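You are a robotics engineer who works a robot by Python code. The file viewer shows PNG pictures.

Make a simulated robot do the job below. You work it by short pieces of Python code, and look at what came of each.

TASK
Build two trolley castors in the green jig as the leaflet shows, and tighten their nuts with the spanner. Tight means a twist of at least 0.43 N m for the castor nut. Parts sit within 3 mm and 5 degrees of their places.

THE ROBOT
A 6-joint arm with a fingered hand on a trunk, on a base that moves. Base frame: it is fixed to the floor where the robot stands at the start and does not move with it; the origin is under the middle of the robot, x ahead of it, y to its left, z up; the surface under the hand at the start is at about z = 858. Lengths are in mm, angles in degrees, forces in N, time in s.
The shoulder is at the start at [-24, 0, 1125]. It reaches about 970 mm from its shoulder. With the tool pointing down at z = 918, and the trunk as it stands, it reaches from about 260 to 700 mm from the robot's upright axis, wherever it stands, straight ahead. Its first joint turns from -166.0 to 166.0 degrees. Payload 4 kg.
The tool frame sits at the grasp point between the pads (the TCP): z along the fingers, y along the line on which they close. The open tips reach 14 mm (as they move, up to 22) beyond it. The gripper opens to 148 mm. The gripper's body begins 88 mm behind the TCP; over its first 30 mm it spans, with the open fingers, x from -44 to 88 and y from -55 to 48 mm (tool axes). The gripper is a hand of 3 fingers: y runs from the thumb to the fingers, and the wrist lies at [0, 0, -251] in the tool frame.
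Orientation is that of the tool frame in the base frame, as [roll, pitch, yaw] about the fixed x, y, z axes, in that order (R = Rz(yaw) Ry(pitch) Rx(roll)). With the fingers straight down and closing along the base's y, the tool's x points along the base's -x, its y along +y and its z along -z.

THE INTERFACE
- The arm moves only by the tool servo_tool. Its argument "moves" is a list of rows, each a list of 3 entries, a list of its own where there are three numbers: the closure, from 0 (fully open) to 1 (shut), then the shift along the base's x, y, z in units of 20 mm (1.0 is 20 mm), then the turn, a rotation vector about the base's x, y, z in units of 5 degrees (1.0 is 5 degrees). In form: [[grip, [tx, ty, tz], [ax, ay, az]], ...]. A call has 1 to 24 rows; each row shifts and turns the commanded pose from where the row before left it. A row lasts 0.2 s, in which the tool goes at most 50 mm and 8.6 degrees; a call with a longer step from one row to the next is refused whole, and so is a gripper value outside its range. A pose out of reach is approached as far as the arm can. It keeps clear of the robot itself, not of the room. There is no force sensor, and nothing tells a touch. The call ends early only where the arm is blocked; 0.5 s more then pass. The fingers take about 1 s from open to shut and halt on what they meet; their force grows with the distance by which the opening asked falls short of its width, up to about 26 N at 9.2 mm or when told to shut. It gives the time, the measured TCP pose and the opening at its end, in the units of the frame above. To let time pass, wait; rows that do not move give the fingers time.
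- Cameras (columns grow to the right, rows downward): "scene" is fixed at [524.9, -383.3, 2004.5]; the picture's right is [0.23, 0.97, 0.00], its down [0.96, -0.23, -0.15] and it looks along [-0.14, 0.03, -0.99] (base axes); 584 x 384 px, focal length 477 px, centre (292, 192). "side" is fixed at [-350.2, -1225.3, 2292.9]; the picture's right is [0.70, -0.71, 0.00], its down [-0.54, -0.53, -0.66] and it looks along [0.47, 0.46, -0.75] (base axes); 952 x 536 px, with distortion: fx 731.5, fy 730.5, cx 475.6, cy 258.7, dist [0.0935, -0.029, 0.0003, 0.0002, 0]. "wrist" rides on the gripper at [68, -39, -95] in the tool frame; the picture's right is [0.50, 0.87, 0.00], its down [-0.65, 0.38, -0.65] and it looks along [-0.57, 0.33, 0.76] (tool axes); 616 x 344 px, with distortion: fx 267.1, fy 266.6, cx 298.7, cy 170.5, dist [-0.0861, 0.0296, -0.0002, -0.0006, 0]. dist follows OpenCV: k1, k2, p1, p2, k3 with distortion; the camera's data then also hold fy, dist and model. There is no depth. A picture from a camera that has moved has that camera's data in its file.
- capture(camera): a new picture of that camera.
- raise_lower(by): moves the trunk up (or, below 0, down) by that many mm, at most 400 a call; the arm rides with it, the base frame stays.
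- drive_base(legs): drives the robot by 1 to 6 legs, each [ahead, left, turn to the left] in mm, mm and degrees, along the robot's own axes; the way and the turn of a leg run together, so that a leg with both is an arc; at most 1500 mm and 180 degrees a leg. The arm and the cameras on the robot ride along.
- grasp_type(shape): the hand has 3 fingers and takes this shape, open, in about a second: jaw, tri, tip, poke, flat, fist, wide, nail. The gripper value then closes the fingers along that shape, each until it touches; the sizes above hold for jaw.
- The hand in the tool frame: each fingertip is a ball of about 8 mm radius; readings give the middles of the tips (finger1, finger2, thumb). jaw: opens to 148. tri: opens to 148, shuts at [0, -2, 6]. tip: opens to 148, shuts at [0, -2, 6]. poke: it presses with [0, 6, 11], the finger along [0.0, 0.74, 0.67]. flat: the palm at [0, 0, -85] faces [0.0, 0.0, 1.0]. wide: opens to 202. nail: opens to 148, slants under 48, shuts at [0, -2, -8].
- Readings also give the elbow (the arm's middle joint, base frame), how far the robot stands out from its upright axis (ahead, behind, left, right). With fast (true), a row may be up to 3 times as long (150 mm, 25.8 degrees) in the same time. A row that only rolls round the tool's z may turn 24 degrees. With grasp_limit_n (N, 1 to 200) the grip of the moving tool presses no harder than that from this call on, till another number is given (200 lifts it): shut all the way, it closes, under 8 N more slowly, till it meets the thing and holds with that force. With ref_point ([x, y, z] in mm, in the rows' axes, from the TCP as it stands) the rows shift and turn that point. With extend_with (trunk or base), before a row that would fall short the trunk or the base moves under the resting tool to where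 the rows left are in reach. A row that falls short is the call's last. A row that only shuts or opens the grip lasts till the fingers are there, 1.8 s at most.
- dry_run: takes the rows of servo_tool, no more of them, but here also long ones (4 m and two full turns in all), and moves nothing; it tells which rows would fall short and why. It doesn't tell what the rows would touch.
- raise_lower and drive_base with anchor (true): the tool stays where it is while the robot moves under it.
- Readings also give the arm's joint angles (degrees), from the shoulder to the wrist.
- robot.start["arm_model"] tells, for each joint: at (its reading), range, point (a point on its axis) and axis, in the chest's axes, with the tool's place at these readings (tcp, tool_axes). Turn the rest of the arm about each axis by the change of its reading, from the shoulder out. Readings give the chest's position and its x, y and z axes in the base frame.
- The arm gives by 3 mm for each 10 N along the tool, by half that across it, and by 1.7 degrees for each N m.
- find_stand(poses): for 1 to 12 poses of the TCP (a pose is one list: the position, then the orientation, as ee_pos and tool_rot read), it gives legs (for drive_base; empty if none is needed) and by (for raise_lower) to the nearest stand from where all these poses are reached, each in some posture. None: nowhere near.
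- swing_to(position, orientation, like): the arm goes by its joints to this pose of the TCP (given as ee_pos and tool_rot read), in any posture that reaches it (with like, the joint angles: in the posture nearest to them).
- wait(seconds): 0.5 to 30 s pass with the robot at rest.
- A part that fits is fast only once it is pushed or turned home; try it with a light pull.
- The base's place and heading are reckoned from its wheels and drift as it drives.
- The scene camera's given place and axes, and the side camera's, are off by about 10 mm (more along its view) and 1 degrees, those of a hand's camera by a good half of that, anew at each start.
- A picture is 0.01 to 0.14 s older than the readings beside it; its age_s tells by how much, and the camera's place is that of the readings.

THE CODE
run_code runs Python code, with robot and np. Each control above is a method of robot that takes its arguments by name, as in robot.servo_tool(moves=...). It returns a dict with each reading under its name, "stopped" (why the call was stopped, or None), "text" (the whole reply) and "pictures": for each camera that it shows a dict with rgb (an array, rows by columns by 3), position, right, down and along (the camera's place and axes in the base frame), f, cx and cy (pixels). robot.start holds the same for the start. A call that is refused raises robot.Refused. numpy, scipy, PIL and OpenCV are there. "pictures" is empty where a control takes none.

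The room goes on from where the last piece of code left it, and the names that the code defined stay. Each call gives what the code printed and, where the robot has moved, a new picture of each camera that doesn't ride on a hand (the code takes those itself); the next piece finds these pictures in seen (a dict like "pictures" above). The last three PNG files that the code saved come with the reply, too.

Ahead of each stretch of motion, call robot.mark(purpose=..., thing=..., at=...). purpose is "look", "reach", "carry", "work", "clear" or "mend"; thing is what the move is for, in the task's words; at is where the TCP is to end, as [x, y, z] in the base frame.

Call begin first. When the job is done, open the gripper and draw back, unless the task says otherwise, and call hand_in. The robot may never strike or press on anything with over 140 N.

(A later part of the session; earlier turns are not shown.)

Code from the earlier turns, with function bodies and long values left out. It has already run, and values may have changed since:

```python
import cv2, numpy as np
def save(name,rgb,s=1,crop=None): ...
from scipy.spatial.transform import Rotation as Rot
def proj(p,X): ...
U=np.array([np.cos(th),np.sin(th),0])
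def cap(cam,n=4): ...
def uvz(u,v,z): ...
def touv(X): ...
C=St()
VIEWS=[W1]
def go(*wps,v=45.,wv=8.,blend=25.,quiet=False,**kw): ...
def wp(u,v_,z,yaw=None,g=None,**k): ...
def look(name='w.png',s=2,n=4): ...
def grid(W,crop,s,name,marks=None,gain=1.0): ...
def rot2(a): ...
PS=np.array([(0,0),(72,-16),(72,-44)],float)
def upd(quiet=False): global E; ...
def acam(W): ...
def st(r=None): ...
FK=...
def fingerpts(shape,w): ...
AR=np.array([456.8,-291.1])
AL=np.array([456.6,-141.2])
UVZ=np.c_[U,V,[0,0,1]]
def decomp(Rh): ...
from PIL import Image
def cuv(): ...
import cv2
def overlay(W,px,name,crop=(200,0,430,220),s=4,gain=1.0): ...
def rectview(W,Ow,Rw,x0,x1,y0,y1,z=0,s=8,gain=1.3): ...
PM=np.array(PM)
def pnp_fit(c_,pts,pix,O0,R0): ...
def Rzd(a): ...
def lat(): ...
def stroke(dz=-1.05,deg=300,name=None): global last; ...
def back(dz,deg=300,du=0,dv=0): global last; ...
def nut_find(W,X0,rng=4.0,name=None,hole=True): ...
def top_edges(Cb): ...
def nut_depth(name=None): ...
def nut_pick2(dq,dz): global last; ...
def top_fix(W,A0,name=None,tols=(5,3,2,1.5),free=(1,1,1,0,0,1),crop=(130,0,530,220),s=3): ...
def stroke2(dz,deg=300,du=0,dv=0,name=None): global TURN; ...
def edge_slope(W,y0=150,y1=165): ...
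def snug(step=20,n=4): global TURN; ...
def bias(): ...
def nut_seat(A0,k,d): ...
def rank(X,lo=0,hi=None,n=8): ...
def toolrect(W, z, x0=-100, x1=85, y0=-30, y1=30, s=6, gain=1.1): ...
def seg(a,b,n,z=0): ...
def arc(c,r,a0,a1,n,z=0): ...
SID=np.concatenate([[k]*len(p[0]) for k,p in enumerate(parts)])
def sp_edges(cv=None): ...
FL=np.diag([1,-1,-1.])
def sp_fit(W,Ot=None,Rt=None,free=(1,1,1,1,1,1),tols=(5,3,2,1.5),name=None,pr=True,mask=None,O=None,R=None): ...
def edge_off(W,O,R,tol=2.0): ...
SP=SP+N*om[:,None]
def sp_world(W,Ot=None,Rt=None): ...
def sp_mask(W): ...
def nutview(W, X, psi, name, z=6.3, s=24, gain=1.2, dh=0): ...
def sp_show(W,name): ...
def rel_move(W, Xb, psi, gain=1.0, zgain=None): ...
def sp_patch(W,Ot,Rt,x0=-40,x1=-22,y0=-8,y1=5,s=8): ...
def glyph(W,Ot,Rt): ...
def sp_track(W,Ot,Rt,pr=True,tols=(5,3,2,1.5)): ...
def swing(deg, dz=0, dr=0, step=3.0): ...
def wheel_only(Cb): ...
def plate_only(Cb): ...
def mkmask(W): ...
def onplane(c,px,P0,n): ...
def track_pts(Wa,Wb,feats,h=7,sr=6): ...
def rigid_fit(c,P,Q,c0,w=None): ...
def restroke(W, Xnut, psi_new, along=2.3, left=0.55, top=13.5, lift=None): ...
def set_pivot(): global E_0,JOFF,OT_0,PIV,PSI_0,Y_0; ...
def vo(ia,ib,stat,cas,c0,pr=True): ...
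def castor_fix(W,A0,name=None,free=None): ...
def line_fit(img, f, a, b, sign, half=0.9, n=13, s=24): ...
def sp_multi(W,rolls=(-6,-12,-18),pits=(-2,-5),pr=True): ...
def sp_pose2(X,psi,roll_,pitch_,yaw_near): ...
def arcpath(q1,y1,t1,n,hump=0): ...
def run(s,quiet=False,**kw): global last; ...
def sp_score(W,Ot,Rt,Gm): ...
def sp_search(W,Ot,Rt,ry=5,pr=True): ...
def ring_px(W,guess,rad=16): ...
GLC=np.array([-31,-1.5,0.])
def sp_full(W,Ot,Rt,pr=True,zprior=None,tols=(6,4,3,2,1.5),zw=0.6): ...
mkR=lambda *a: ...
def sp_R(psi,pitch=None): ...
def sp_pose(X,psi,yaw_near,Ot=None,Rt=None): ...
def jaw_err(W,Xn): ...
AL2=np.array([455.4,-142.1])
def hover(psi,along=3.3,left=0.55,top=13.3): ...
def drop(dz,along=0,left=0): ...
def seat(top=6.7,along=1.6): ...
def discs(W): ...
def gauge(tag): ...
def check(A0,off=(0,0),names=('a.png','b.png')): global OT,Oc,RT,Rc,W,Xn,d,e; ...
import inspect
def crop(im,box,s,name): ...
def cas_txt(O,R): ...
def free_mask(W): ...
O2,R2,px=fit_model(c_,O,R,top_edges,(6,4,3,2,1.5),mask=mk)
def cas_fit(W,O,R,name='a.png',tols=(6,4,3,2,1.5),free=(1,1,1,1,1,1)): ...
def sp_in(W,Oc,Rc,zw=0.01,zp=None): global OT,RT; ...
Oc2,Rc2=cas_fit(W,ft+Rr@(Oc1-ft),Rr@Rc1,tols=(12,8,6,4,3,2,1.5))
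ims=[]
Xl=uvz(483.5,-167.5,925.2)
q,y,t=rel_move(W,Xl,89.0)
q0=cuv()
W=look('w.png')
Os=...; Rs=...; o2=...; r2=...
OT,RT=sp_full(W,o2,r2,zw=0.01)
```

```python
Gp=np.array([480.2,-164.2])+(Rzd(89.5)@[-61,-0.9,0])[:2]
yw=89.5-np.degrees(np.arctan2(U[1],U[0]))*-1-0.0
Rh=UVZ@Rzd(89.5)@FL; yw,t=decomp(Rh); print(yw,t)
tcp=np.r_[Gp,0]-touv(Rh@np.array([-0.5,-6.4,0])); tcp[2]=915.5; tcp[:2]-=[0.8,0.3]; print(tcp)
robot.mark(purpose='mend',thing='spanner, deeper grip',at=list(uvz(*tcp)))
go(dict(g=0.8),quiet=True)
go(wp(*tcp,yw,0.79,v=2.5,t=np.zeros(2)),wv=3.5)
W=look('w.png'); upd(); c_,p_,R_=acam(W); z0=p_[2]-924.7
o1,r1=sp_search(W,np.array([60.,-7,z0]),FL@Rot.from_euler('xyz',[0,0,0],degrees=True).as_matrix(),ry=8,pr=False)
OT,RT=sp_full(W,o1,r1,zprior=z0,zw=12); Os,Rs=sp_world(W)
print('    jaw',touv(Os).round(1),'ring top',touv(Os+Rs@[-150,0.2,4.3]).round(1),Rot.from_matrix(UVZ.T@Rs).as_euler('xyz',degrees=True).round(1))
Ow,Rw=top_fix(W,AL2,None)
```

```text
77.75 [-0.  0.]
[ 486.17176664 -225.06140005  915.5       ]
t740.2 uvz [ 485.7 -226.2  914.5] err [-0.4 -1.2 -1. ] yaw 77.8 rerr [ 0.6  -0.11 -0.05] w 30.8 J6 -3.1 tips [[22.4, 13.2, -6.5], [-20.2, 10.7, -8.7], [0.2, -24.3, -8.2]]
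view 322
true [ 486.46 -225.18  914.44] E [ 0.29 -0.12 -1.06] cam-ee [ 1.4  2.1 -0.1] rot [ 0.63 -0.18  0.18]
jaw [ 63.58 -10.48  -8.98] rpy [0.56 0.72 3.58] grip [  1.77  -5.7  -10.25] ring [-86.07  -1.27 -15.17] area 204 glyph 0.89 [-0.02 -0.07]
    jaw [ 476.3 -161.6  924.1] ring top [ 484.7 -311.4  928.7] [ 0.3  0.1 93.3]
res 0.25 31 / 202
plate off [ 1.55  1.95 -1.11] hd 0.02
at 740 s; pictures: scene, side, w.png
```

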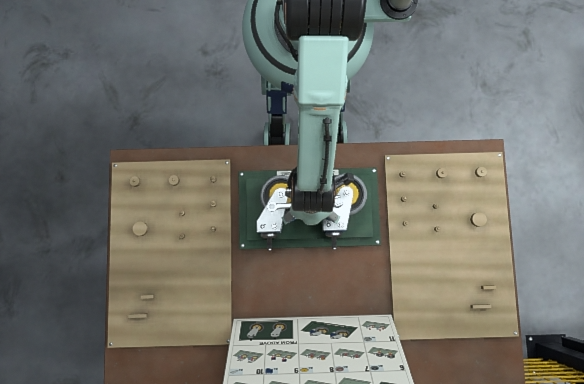

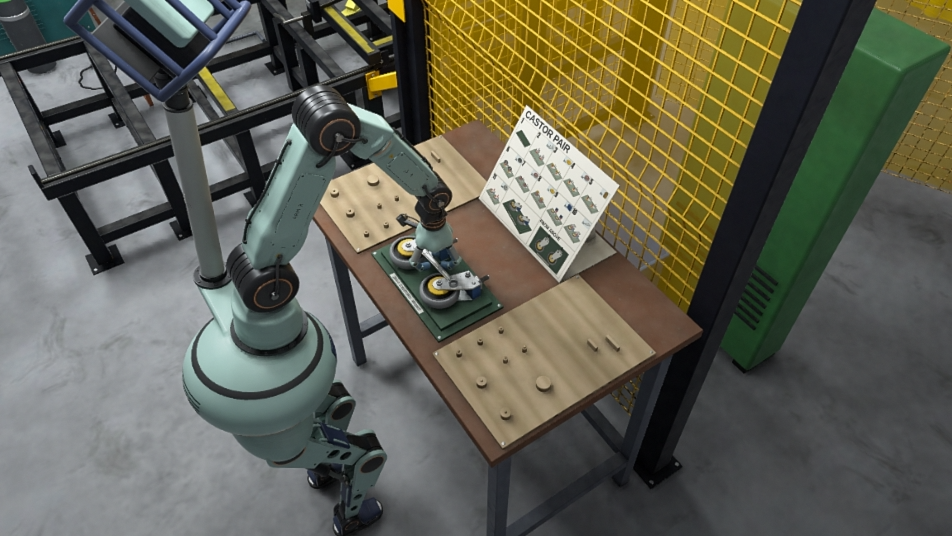

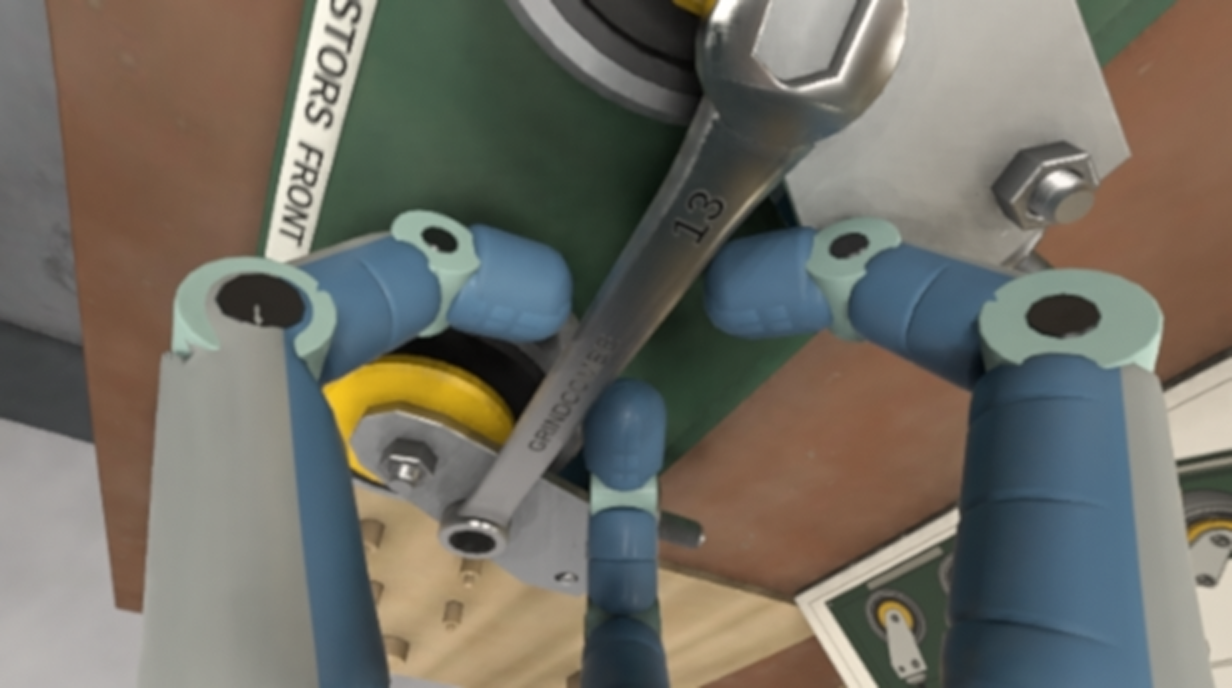

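```python
dd=touv(R_@np.array([2.3,0.4,0.6])); q=cuv()+dd; print(dd)
go(wp(*q,C.yaw+3.3,0.82,v=2.5),wv=3.5,quiet=True)
go(dict(g=1.0),grasp_limit_n=20)
go(dict(g=1.0),quiet=True)
W=look(None); c_,p_,R_=acam(W); st()
o1,r1=sp_search(W,np.array([61.,-7,-9.8]),FL@Rot.from_euler('xyz',[0,0,0],degrees=True).as_matrix(),ry=6,pr=False)
OT,RT=sp_full(W,o1,r1,zprior=-9.8,zw=12); save('w.png',W['rgb'],2)
```

```text
[ 0.41452593  2.3041805  -0.57351589]
t742.0 uvz [ 487.7 -223.   914.2] err [ 1.1 -0.2 -0.7] yaw 81.0 rerr [ 0.51 -0.18  0.05] w 17.4 J6 -5.9 tips [[10.8, 6.8, -7.2], [-14.8, 8.7, -8.2], [-0.3, -18.8, -7.3]]
view 323
t742.7 uvz [ 487.7 -222.9  913.8] err [ 1.1 -0.1 -1.1] yaw 81.0 rerr [ 0.41 -0.18  0.05] w 8.1 J6 -5.7 tips [[5.2, 1.8, -11.9], [-6.8, 3.4, -12.6], [0.7, -9.2, -10.8]]
jaw [61.01  1.47 -4.05] rpy [-23.95   4.56  -1.09] grip [-0.73  0.91 -9.8 ] ring [-88.14  -3.3  -19.81] area 195 glyph 0.20 [ 2.08 -0.88]
at 743 s; pictures: scene, side, w.png
```

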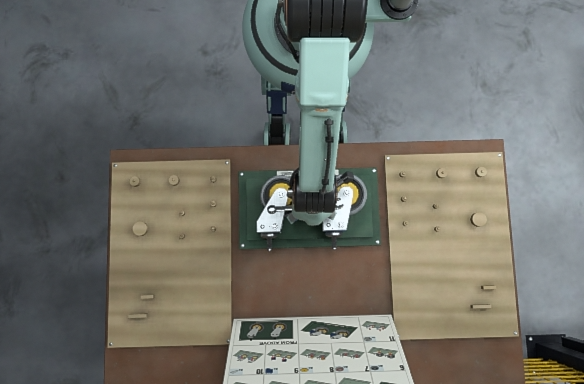

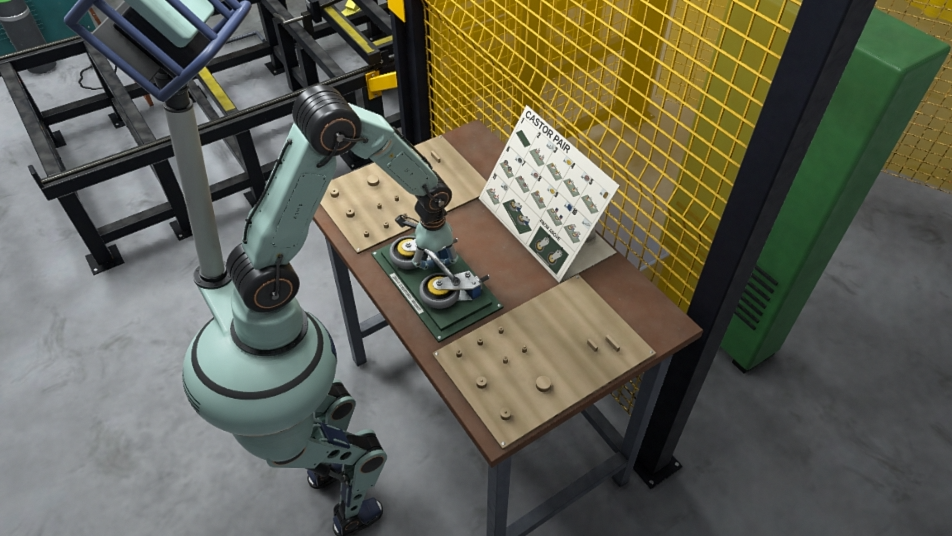

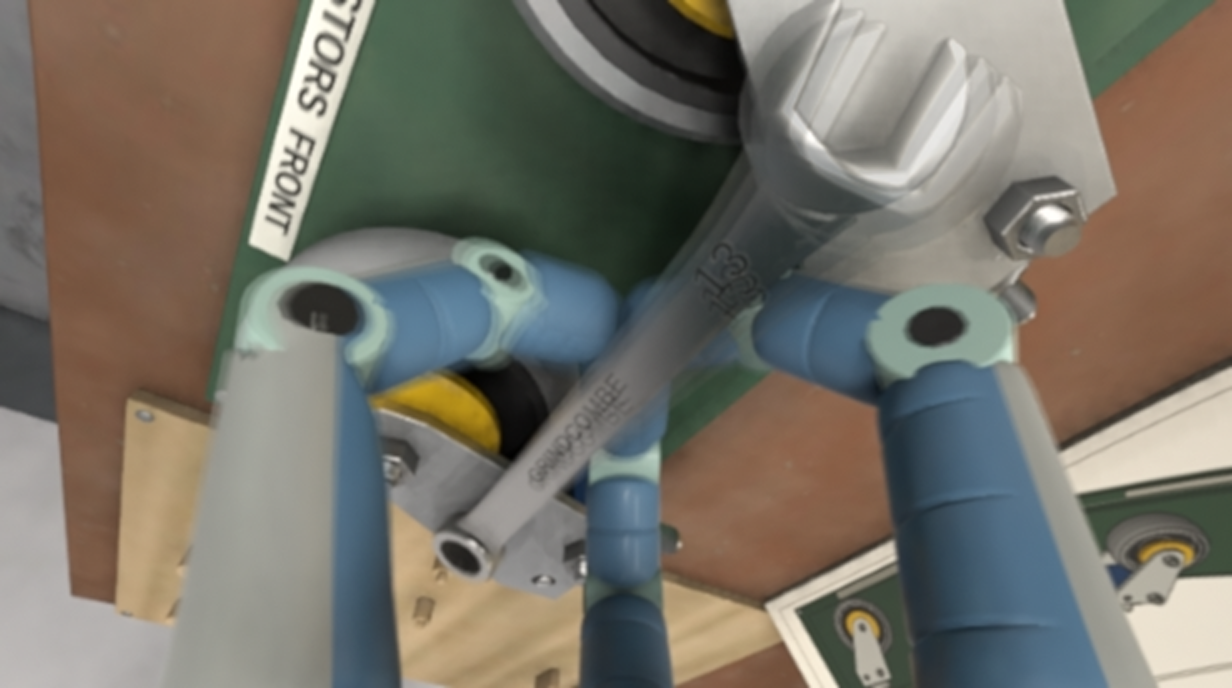

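```python
last=robot.wait(seconds=0.5)
W=look('w.png'); st(); S1=cap('scene',4); S2=cap('side',4)
crop(S1['rgb'],(230,150,390,260),7,'a.png'); crop(S2['rgb'],(375,200,505,320),8,'b.png')
```

```text
view 324
t743.5 uvz [ 487.8 -222.8  913.9] err [ 1.2 -0.1 -1. ] yaw 81.0 rerr [ 0.41 -0.18  0.05] w 1.6 J6 -5.7 tips [[5.2, -0.1, -10.2], [-5.5, 1.6, -10.1], [-0.2, -9.0, -10.0]]
at 743 s; pictures: scene, side, w.png, a.png, b.png
```

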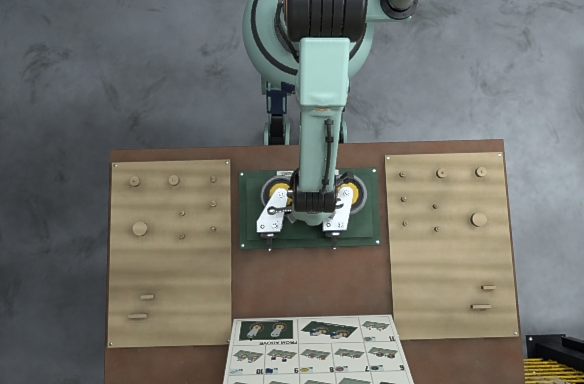

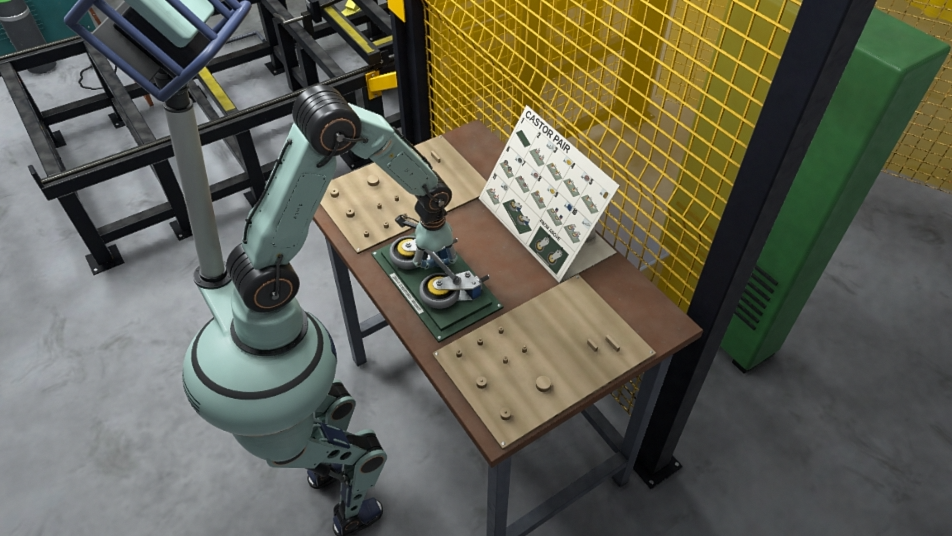

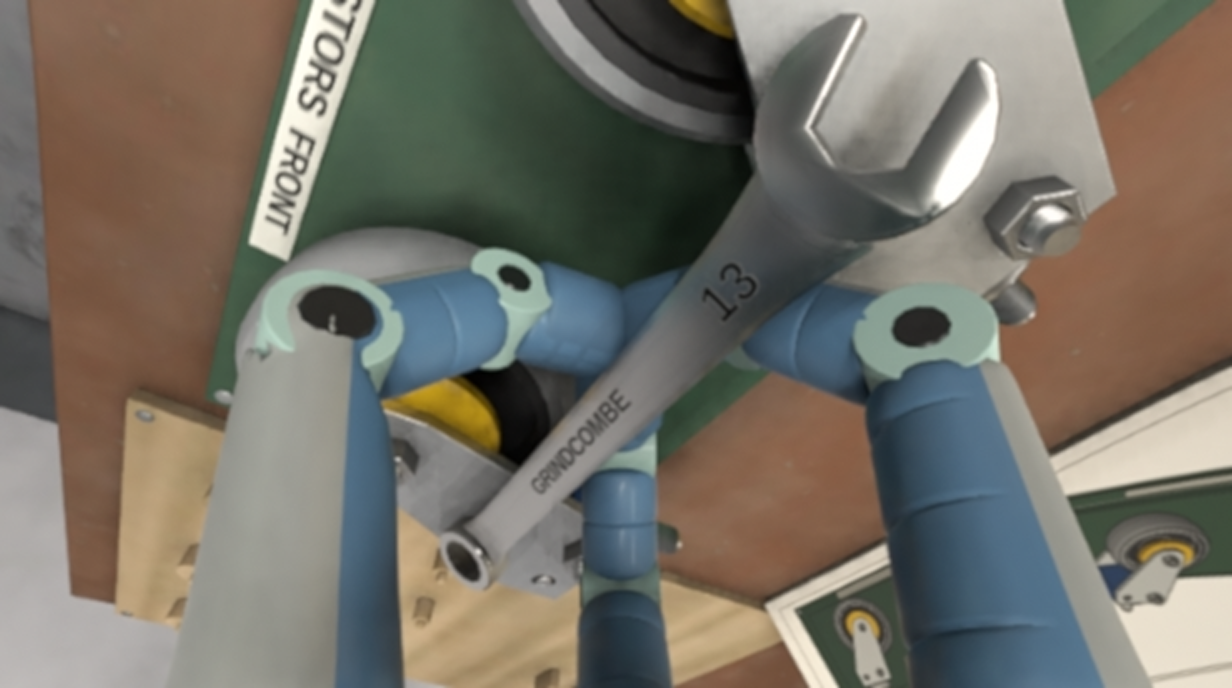

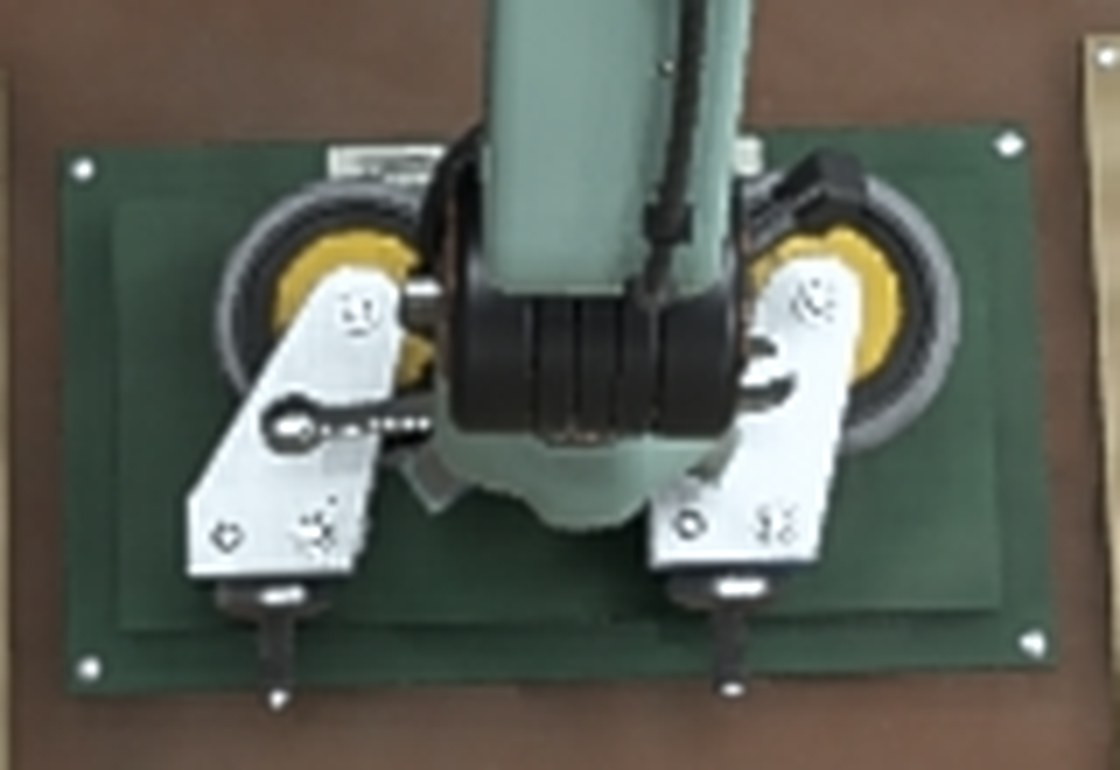

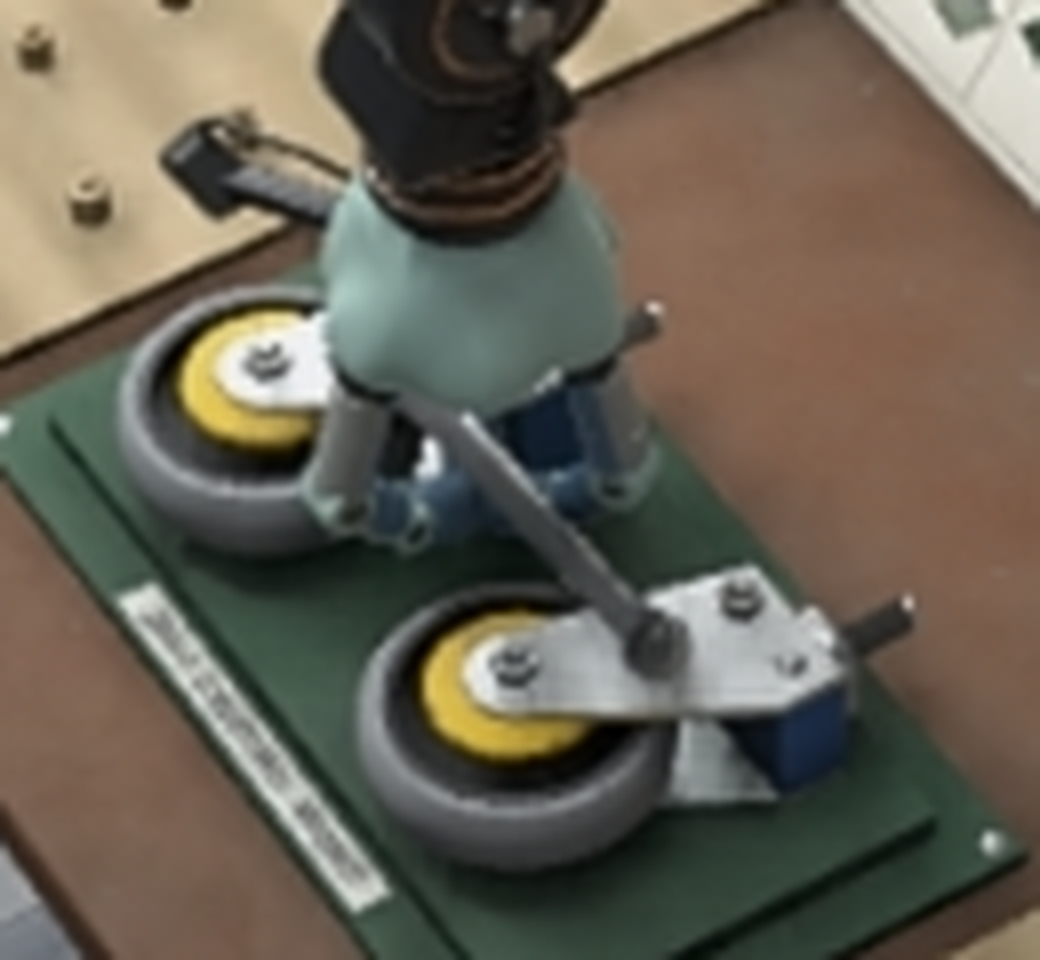

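```python
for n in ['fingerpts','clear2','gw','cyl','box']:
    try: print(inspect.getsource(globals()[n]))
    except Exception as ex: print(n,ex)
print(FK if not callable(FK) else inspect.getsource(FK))
W=VIEWS[324]; c_,p_,R_=acam(W)
print(np.round(SP[SID<4],1).tolist()); print(GLC)
grid(W,(360,0,520,170),6,'a.png'); grid(W,(205,240,285,310),10,'b.png')
```

```text
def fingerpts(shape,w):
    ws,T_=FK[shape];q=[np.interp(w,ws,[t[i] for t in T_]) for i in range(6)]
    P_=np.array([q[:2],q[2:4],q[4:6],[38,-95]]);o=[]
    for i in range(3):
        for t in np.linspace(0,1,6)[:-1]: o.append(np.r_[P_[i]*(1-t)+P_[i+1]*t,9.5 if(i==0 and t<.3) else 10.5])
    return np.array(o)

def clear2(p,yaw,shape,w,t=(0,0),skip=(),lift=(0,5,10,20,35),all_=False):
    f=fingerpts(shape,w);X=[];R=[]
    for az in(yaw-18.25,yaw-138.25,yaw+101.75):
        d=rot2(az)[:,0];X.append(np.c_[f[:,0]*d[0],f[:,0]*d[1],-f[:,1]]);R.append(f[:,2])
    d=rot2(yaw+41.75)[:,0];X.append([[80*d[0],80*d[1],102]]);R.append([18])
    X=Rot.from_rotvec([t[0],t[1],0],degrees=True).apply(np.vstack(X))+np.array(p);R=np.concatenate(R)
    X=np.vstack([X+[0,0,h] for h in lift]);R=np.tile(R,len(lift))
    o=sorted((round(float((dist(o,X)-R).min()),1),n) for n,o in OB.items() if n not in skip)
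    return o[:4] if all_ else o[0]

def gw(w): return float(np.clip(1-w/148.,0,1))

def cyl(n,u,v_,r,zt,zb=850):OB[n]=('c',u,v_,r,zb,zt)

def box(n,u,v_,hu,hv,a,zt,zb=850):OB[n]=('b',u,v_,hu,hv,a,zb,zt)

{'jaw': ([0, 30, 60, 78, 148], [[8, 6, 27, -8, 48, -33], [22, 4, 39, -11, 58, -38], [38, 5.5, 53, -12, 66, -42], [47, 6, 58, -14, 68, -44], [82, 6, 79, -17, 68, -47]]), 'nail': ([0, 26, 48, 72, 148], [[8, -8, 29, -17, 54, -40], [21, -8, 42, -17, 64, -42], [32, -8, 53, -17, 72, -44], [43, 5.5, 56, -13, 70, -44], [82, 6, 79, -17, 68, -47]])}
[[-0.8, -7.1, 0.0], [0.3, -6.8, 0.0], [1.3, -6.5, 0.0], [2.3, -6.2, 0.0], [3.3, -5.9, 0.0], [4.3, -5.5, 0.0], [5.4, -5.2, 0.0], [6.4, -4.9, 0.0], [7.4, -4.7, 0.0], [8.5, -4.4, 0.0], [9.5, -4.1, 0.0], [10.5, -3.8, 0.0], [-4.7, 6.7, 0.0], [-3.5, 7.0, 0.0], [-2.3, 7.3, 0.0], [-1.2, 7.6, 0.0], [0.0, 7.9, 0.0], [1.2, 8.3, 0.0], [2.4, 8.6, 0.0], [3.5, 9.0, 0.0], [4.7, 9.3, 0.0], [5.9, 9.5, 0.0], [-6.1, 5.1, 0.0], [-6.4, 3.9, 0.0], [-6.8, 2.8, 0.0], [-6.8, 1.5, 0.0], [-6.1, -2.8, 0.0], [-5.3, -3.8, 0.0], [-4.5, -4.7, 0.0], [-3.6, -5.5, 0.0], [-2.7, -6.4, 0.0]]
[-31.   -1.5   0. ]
at 743 s; pictures: a.png, b.png
```

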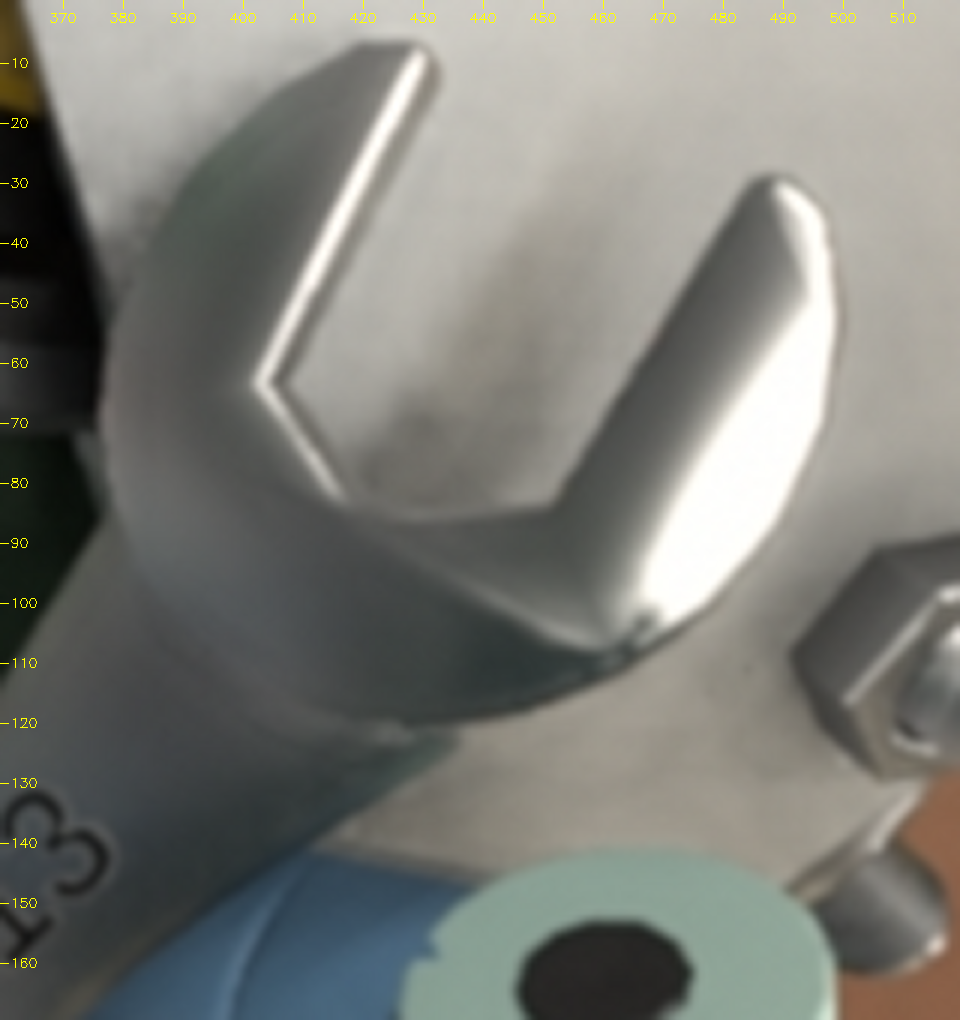

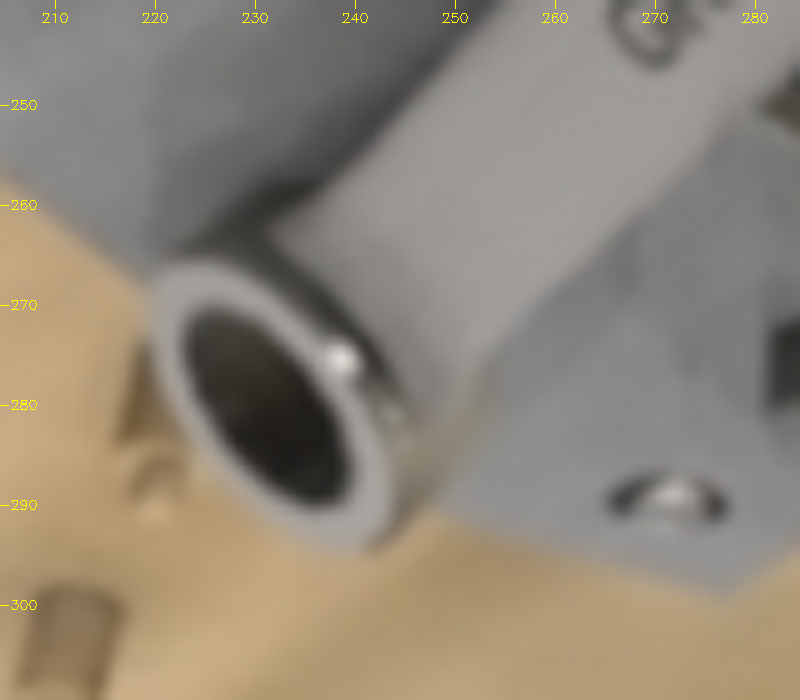

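```python
pts=np.array([[-5.6,6.45,0],[7.2,9.9,0],[-1.9,-7.3,0],[11.3,-3.6,0],[-31,-1.5,0],[-150,0.2,4.3]]); pix=np.array([(403,63),(429,8),(452,84),(486,29),(365,145),(231.5,280)],float)
O_,R__=pnp_fit(c_,pts,pix,uvz(488,-166,940),UVZ@Rot.from_euler('xyz',[-30,-3,90],degrees=True).as_matrix())
ot,rt=R_.T@(O_-p_),R_.T@R__
OT,RT=sp_full(W,ot,rt,zw=0.01); Os,Rs=sp_world(W)
print('jaw',touv(Os).round(1),'ring top',touv(Os+Rs@[-150,0.2,4.3]).round(1),Rot.from_matrix(UVZ.T@Rs).as_euler('xyz',degrees=True).round(1))
a=np.radians(np.arange(0,360,15))
print('ring lowest',min(touv(Os+Rs@[-150+10.8*np.cos(x),10.8*np.sin(x),-4.7])[2] for x in a),'head lowest',min(touv(Os+Rs@(p+[0,0,-4.3]))[2] for p in SP if p[0]>-20))
Ow,Rw=top_fix(W,AL2,None)
def fing_pts(p,yaw,w,t=(0,0),shape='nail'):
    f=fingerpts(shape,w);X=[];R=[]
    for az in(yaw-18.25,yaw-138.25,yaw+101.75):
        d=rot2(az)[:,0];X.append(np.c_[f[:,0]*d[0],f[:,0]*d[1],-f[:,1]]);R.append(f[:,2])
    return Rot.from_rotvec([t[0],t[1],0],degrees=True).apply(np.vstack(X))+np.array(p),np.concatenate(R)
def cas_clear(X,R):
    out=[]
    for nm,A in (('L',AL),('R',AR)):
        Q=X-np.r_[A[:2],0]
        dp=np.array([-cv2.pointPolygonTest(PM.astype(np.float32),(float(q[0]),float(q[1])),True) for q in Q])
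        out.append((nm+' plate',(np.hypot(dp.clip(0),(Q[:,2]-920.2).clip(0))-R).min()))
        out.append((nm+' wheel',(np.hypot((np.hypot(Q[:,0],Q[:,1])-50).clip(0),(Q[:,2]-908.4).clip(0))-R).min()))
        for k,h in enumerate(PS[:2]):
            r_=np.hypot(*(Q[:,:2]-h).T); out.append((nm+'al'[k]+' nut',min((np.hypot((r_-7.5).clip(0),(Q[:,2]-926.5).clip(0))-R).min(),(np.hypot((r_-4).clip(0),(Q[:,2]-931).clip(0))-R).min())))
    return sorted((round(float(v),1),n) for n,v in out)[:3]
for dz in (0,-4,-8,-12,-16):
    for w_ in (0,30):
        print(dz,w_,cas_clear(*fing_pts(touv(p_)+[-1,-1,dz+1],C.yaw,w_)))
X,R=fing_pts(touv(p_),C.yaw,0); overlay(W,[proj(c_,np.array([uvz(*x) for x in X])),proj(c_,Os+SP@Rs.T)],'a.png',(100,0,616,344),2.4)
```

```text
pnp 0.99
jaw [ 60.49  -2.55 -23.97] rpy [-36.45  -2.71   1.32] grip [ -1.45  -0.69 -21.98] ring [-89.52  -1.8  -20.23] area 188 glyph 0.95 [-0.03 -0.  ]
jaw [ 482.2 -162.6  938.4] ring top [ 490.4 -312.4  933.4] [-36.7  -3.2  94.2]
ring lowest 919.836461108773 head lowest 925.567649363235
res 0.1 33 / 204
plate off [ 1.17  2.17 -0.32] hd 0.29
0 0 [(4.4, 'L plate'), (13.8, 'R wheel'), (21.4, 'L wheel')]
0 30 [(-2.0, 'L plate'), (10.8, 'R wheel'), (14.0, 'Ll nut')]
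-4 0 [(1.5, 'L plate'), (11.0, 'R wheel'), (18.5, 'L wheel')]
-4 30 [(-5.6, 'L plate'), (8.1, 'R wheel'), (11.6, 'Ll nut')]
-8 0 [(-1.2, 'L plate'), (8.5, 'R wheel'), (16.0, 'L wheel')]
-8 30 [(-8.6, 'L plate'), (5.5, 'R wheel'), (9.0, 'Ll nut')]
-12 0 [(-4.5, 'L plate'), (6.3, 'R wheel'), (13.6, 'Ll nut')]
-12 30 [(-10.5, 'L plate'), (3.3, 'R wheel'), (6.6, 'Ll nut')]
-16 0 [(-6.3, 'L plate'), (4.3, 'R wheel'), (11.1, 'Ll nut')]
-16 30 [(-10.5, 'L plate'), (2.1, 'R wheel'), (4.1, 'Ll nut')]
at 743 s; pictures: a.png
```

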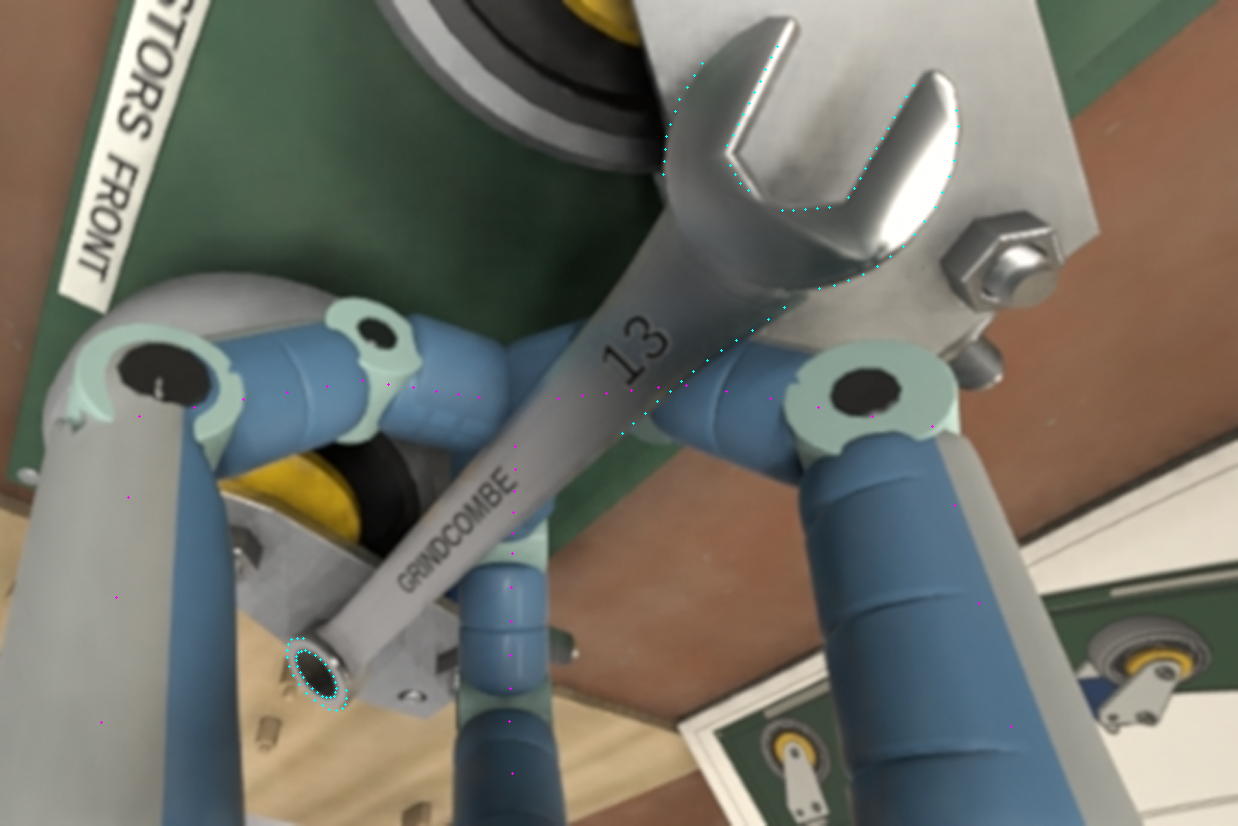

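```python
for i in (301,303,322):
    print(i,touv(acam(VIEWS[i])[1]).round(2)); top_fix(VIEWS[i],AL2,None)
p0=touv(p_)+[-1,-1,0.3]
for dz,dv,w_ in ((-4,-6,0),(-4,-6,10),(-4,-6,20),(-2,-6,20),(0,-6,26),(2,-6,26)): print(dz,dv,w_,cas_clear(*fing_pts(p0+[0,dv,dz],C.yaw,w_)))
q=cuv()+[0.4,-6,-4]
robot.mark(purpose='mend',thing='spanner, set back on the cover plates',at=list(uvz(*(q+[0,0,2]))))
go(wp(*q,C.yaw,1.0,v=1.5),quiet=True)
s=[np.r_[uvz(*(q+[0,0,2.0*max(0,(k-5)/5)])),C.yaw,1-0.016*k,C.t] for k in range(1,11)]
run(np.array(s))
W=look('w.png'); upd()
```

```text
301 [ 487.65 -229.66  916.04]
res 0.35 29 / 204
plate off [ 0.63  0.75 -0.54] hd 0.25
303 [ 487.88 -229.77  916.05]
res 0.18 34 / 205
plate off [ 1.55  0.61 -1.52] hd 0.48
322 [ 486.46 -225.18  914.44]
res 0.25 31 / 202
plate off [ 1.55  1.95 -1.11] hd 0.02
-4 -6 0 [(4.4, 'L plate'), (7.2, 'R wheel'), (18.3, 'R plate')]
-4 -6 10 [(1.2, 'L plate'), (6.3, 'R wheel'), (16.0, 'R plate')]
-4 -6 20 [(-2.2, 'L plate'), (5.3, 'R wheel'), (13.4, 'R plate')]
-2 -6 20 [(-0.5, 'L plate'), (6.7, 'R wheel'), (14.5, 'R plate')]
0 -6 26 [(0.3, 'L plate'), (7.7, 'R wheel'), (13.9, 'R plate')]
2 -6 26 [(2.0, 'L plate'), (9.3, 'R wheel'), (14.9, 'R plate')]
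t747.7 uvz [ 486.  -229.9  912.3] err [-1.  -1.2 -0.6] yaw 81.0 rerr [ 0.51 -0.27  0.05] w 23.2 J6 -7.1 tips [[17.2, 9.6, -9.5], [-16.4, 9.8, -8.4], [0.4, -20.4, -8.3]]
view 325
true [ 486.69 -229.06  912.09] E [-0.3  -0.3  -0.84] cam-ee [ 1.4  1.8 -0.4] rot [ 0.6  -0.2   0.11]
at 748 s; pictures: scene, side, w.png
```

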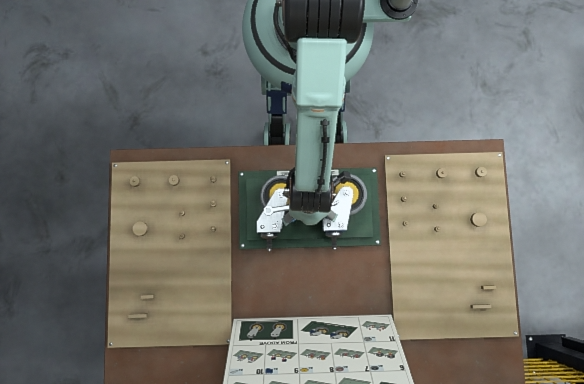

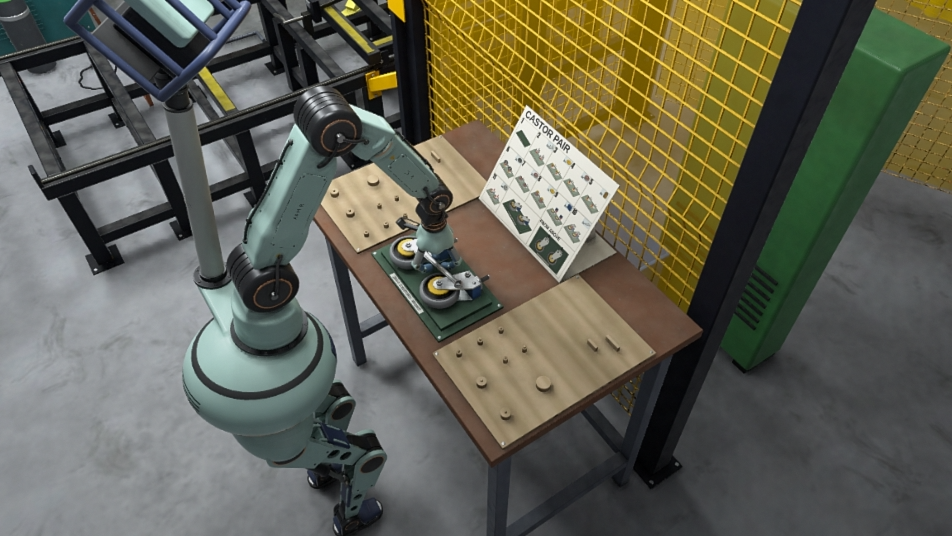

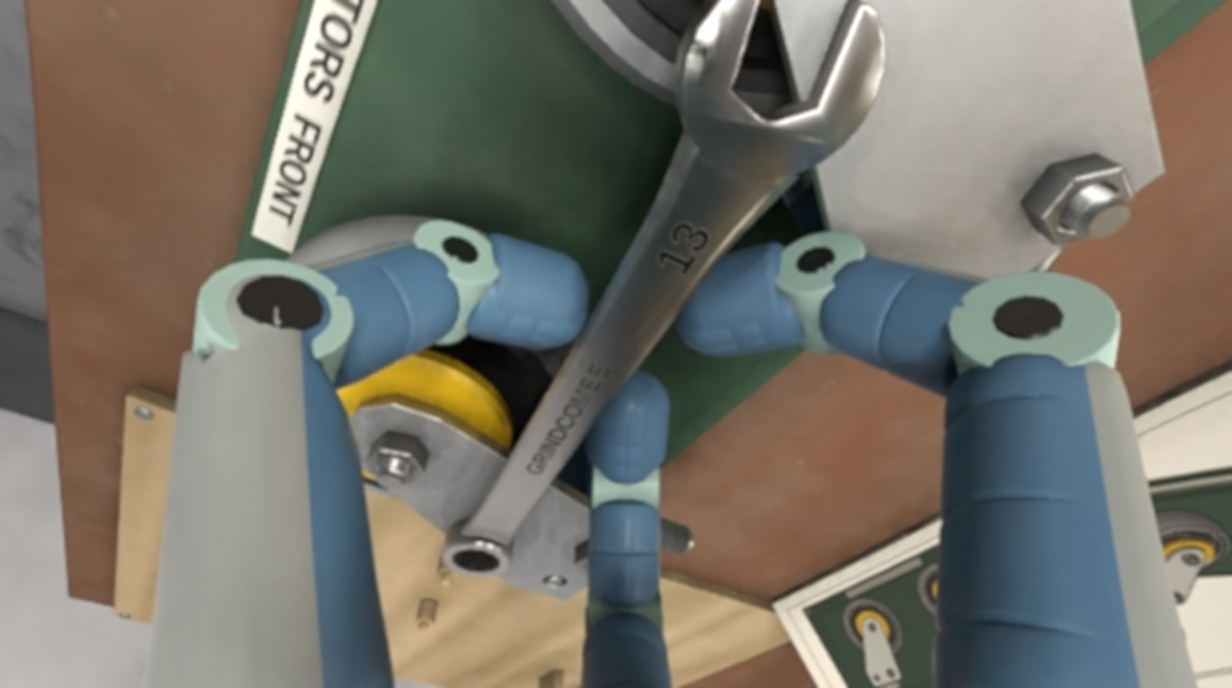

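```python
c_,p_,R_=acam(W); Ow,Rw=top_fix(W,AL2,None); z0=p_[2]-(Ow[2]+4.5)
o1,r1=sp_search(W,np.array([58.,-12,z0]),FL@Rot.from_euler('xyz',[0,0,5],degrees=True).as_matrix(),ry=8,pr=False)
for zp in (z0-1,z0+1,z0):
    OT,RT=sp_full(W,o1,r1,zprior=zp,zw=12); Os,Rs=sp_world(W)
    print('    jaw',touv(Os).round(1),'ring top',touv(Os+Rs@[-150,0.2,4.3]).round(1),Rot.from_matrix(UVZ.T@Rs).as_euler('xyz',degrees=True).round(1))
sp_show(W,'a.png')
for i in (301,):
    Wv=VIEWS[i]; pv=acam(Wv)[1]; zz=pv[2]-(920.2-0.8+4.5)
    o1,r1=sp_search(Wv,np.array([60.,-7,zz]),FL,ry=8,pr=False); sp_full(Wv,o1,r1,zprior=zz,zw=12)
```

```text
res 0.16 38 / 213
plate off [ 0.78  2.18 -1.26] hd 0.73
jaw [ 57.83 -10.42 -10.66] rpy [0.36 1.11 5.02] grip [ -3.84  -4.09 -12.35] ring [-91.5    2.54 -17.85] area 187 glyph 0.89 [-0.01  0.08]
    jaw [ 473.3 -172.   923.3] ring top [ 493.8 -320.5  929. ] [ 0.1  0.5 97.9]
jaw [56.78 -9.06 -7.62] rpy [-0.23  2.07  4.64] grip [ -4.88  -3.15 -10.37] ring [-92.49   2.83 -17.34] area 187 glyph 0.86 [-0.02  0.08]
    jaw [ 474.7 -172.9  920.3] ring top [ 494.1 -321.5  928.5] [-0.5  1.5 97.5]
jaw [57.34 -9.74 -9.16] rpy [-0.09  1.58  4.83] grip [ -4.33  -3.63 -11.37] ring [-91.97   2.67 -17.59] area 187 glyph 0.88 [-0.05  0.11]
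    jaw [ 474.  -172.4  921.8] ring top [ 494.  -321.   928.7] [-0.4  1.  97.7]
jaw [61.16 -3.43 -6.06] rpy [-0.47  1.2  -0.65] grip [-0.82 -3.24 -7.87] ring [-88.7   -5.38 -13.51] area 204 glyph 0.90 [-0.04  0.  ]
at 748 s; pictures: a.png
```

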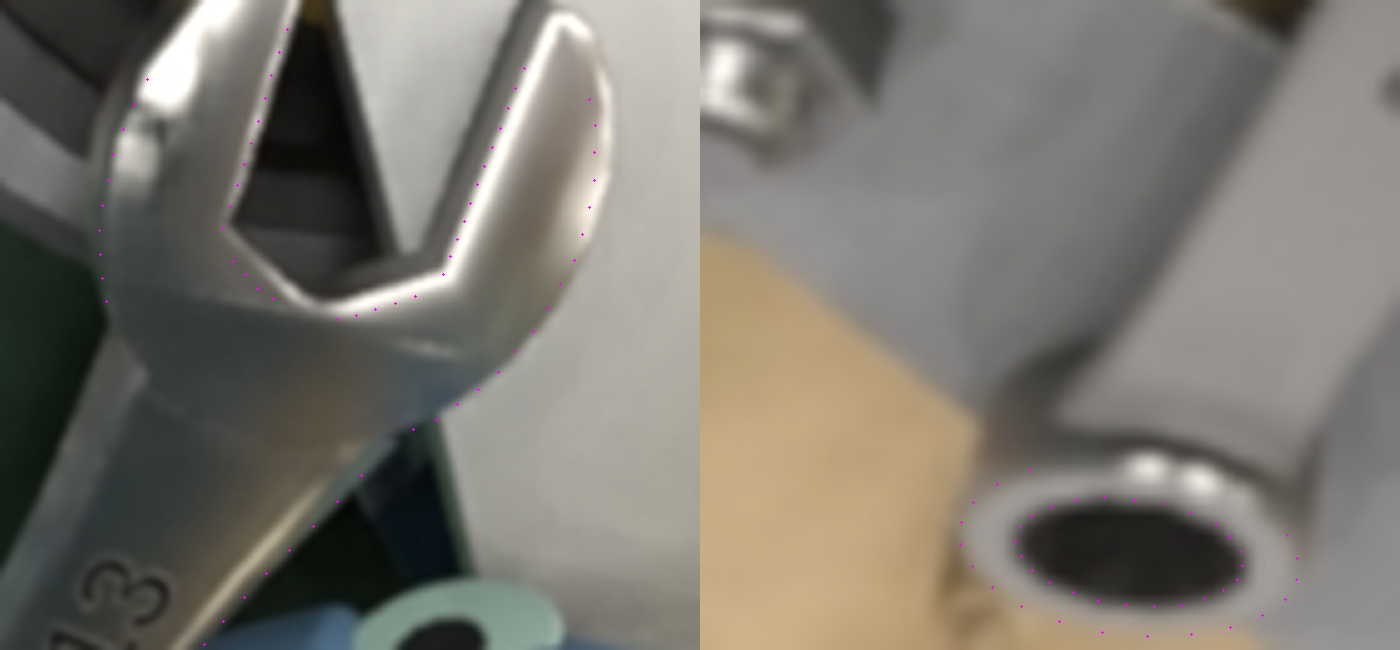

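```python
dd=touv(R_@np.array([-3.3,-0.2,-3.8])); q=cuv()+dd; print(dd)
robot.mark(purpose='mend',thing='spanner, deeper grip',at=list(uvz(*q)))
go(wp(*q,C.yaw+5.0,0.805,v=2.0),wv=2.5,quiet=True,grasp_limit_n=14)
W=look('w.png'); upd(); c_,p_,R_=acam(W); Ow,Rw=top_fix(W,AL2,None); z0=p_[2]-(Ow[2]+4.5)-1.1
o1,r1=sp_search(W,np.array([61.,-4,z0]),FL,ry=8,pr=False)
for zp in (z0-1,z0+1,z0):
    OT,RT=sp_full(W,o1,r1,zprior=zp,zw=12); Os,Rs=sp_world(W)
    print('    jaw',touv(Os).round(1),'ring top',touv(Os+Rs@[-150,0.2,4.3]).round(1),Rot.from_matrix(UVZ.T@Rs).as_euler('xyz',degrees=True).round(1))
```

```text
[-0.04558322 -3.34540424  3.7651285 ]
view 326
true [ 485.3  -232.02  916.18] E [-1.64  0.08 -0.52] cam-ee [-0.3  1.4 -0.4] rot [ 0.4  -0.33  0.12]
res 0.17 39 / 220
plate off [-0.2   1.97 -0.77] hd 0.68
jaw [62.15 -5.5  -9.03] rpy [0.91 0.3  0.21] grip [ 0.15 -4.37 -9.83] ring [-87.83  -5.09 -14.1 ] area 198 glyph 0.91 [-0.02 -0.03]
    jaw [ 471.2 -171.3  925.5] ring top [ 492.3 -319.8  929.7] [ 0.5 -0.1 98.1]
jaw [61.25 -3.94 -5.97] rpy [ 0.19  1.29 -0.3 ] grip [-0.72 -3.37 -7.86] ring [-88.61  -4.92 -13.65] area 198 glyph 0.89 [-0.04  0.05]
    jaw [ 472.9 -171.9  922.5] ring top [ 492.6 -320.6  929.3] [-0.2  0.9 97.6]
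jaw [61.69 -4.67 -7.51] rpy [ 0.65  0.78 -0.07] grip [-0.3  -3.84 -8.85] ring [-88.23  -5.01 -13.86] area 198 glyph 0.91 [-0.03  0.02]
    jaw [ 472.1 -171.6  924. ] ring top [ 492.4 -320.2  929.5] [ 0.3  0.4 97.8]
at 749 s; pictures: scene, side, w.png
```

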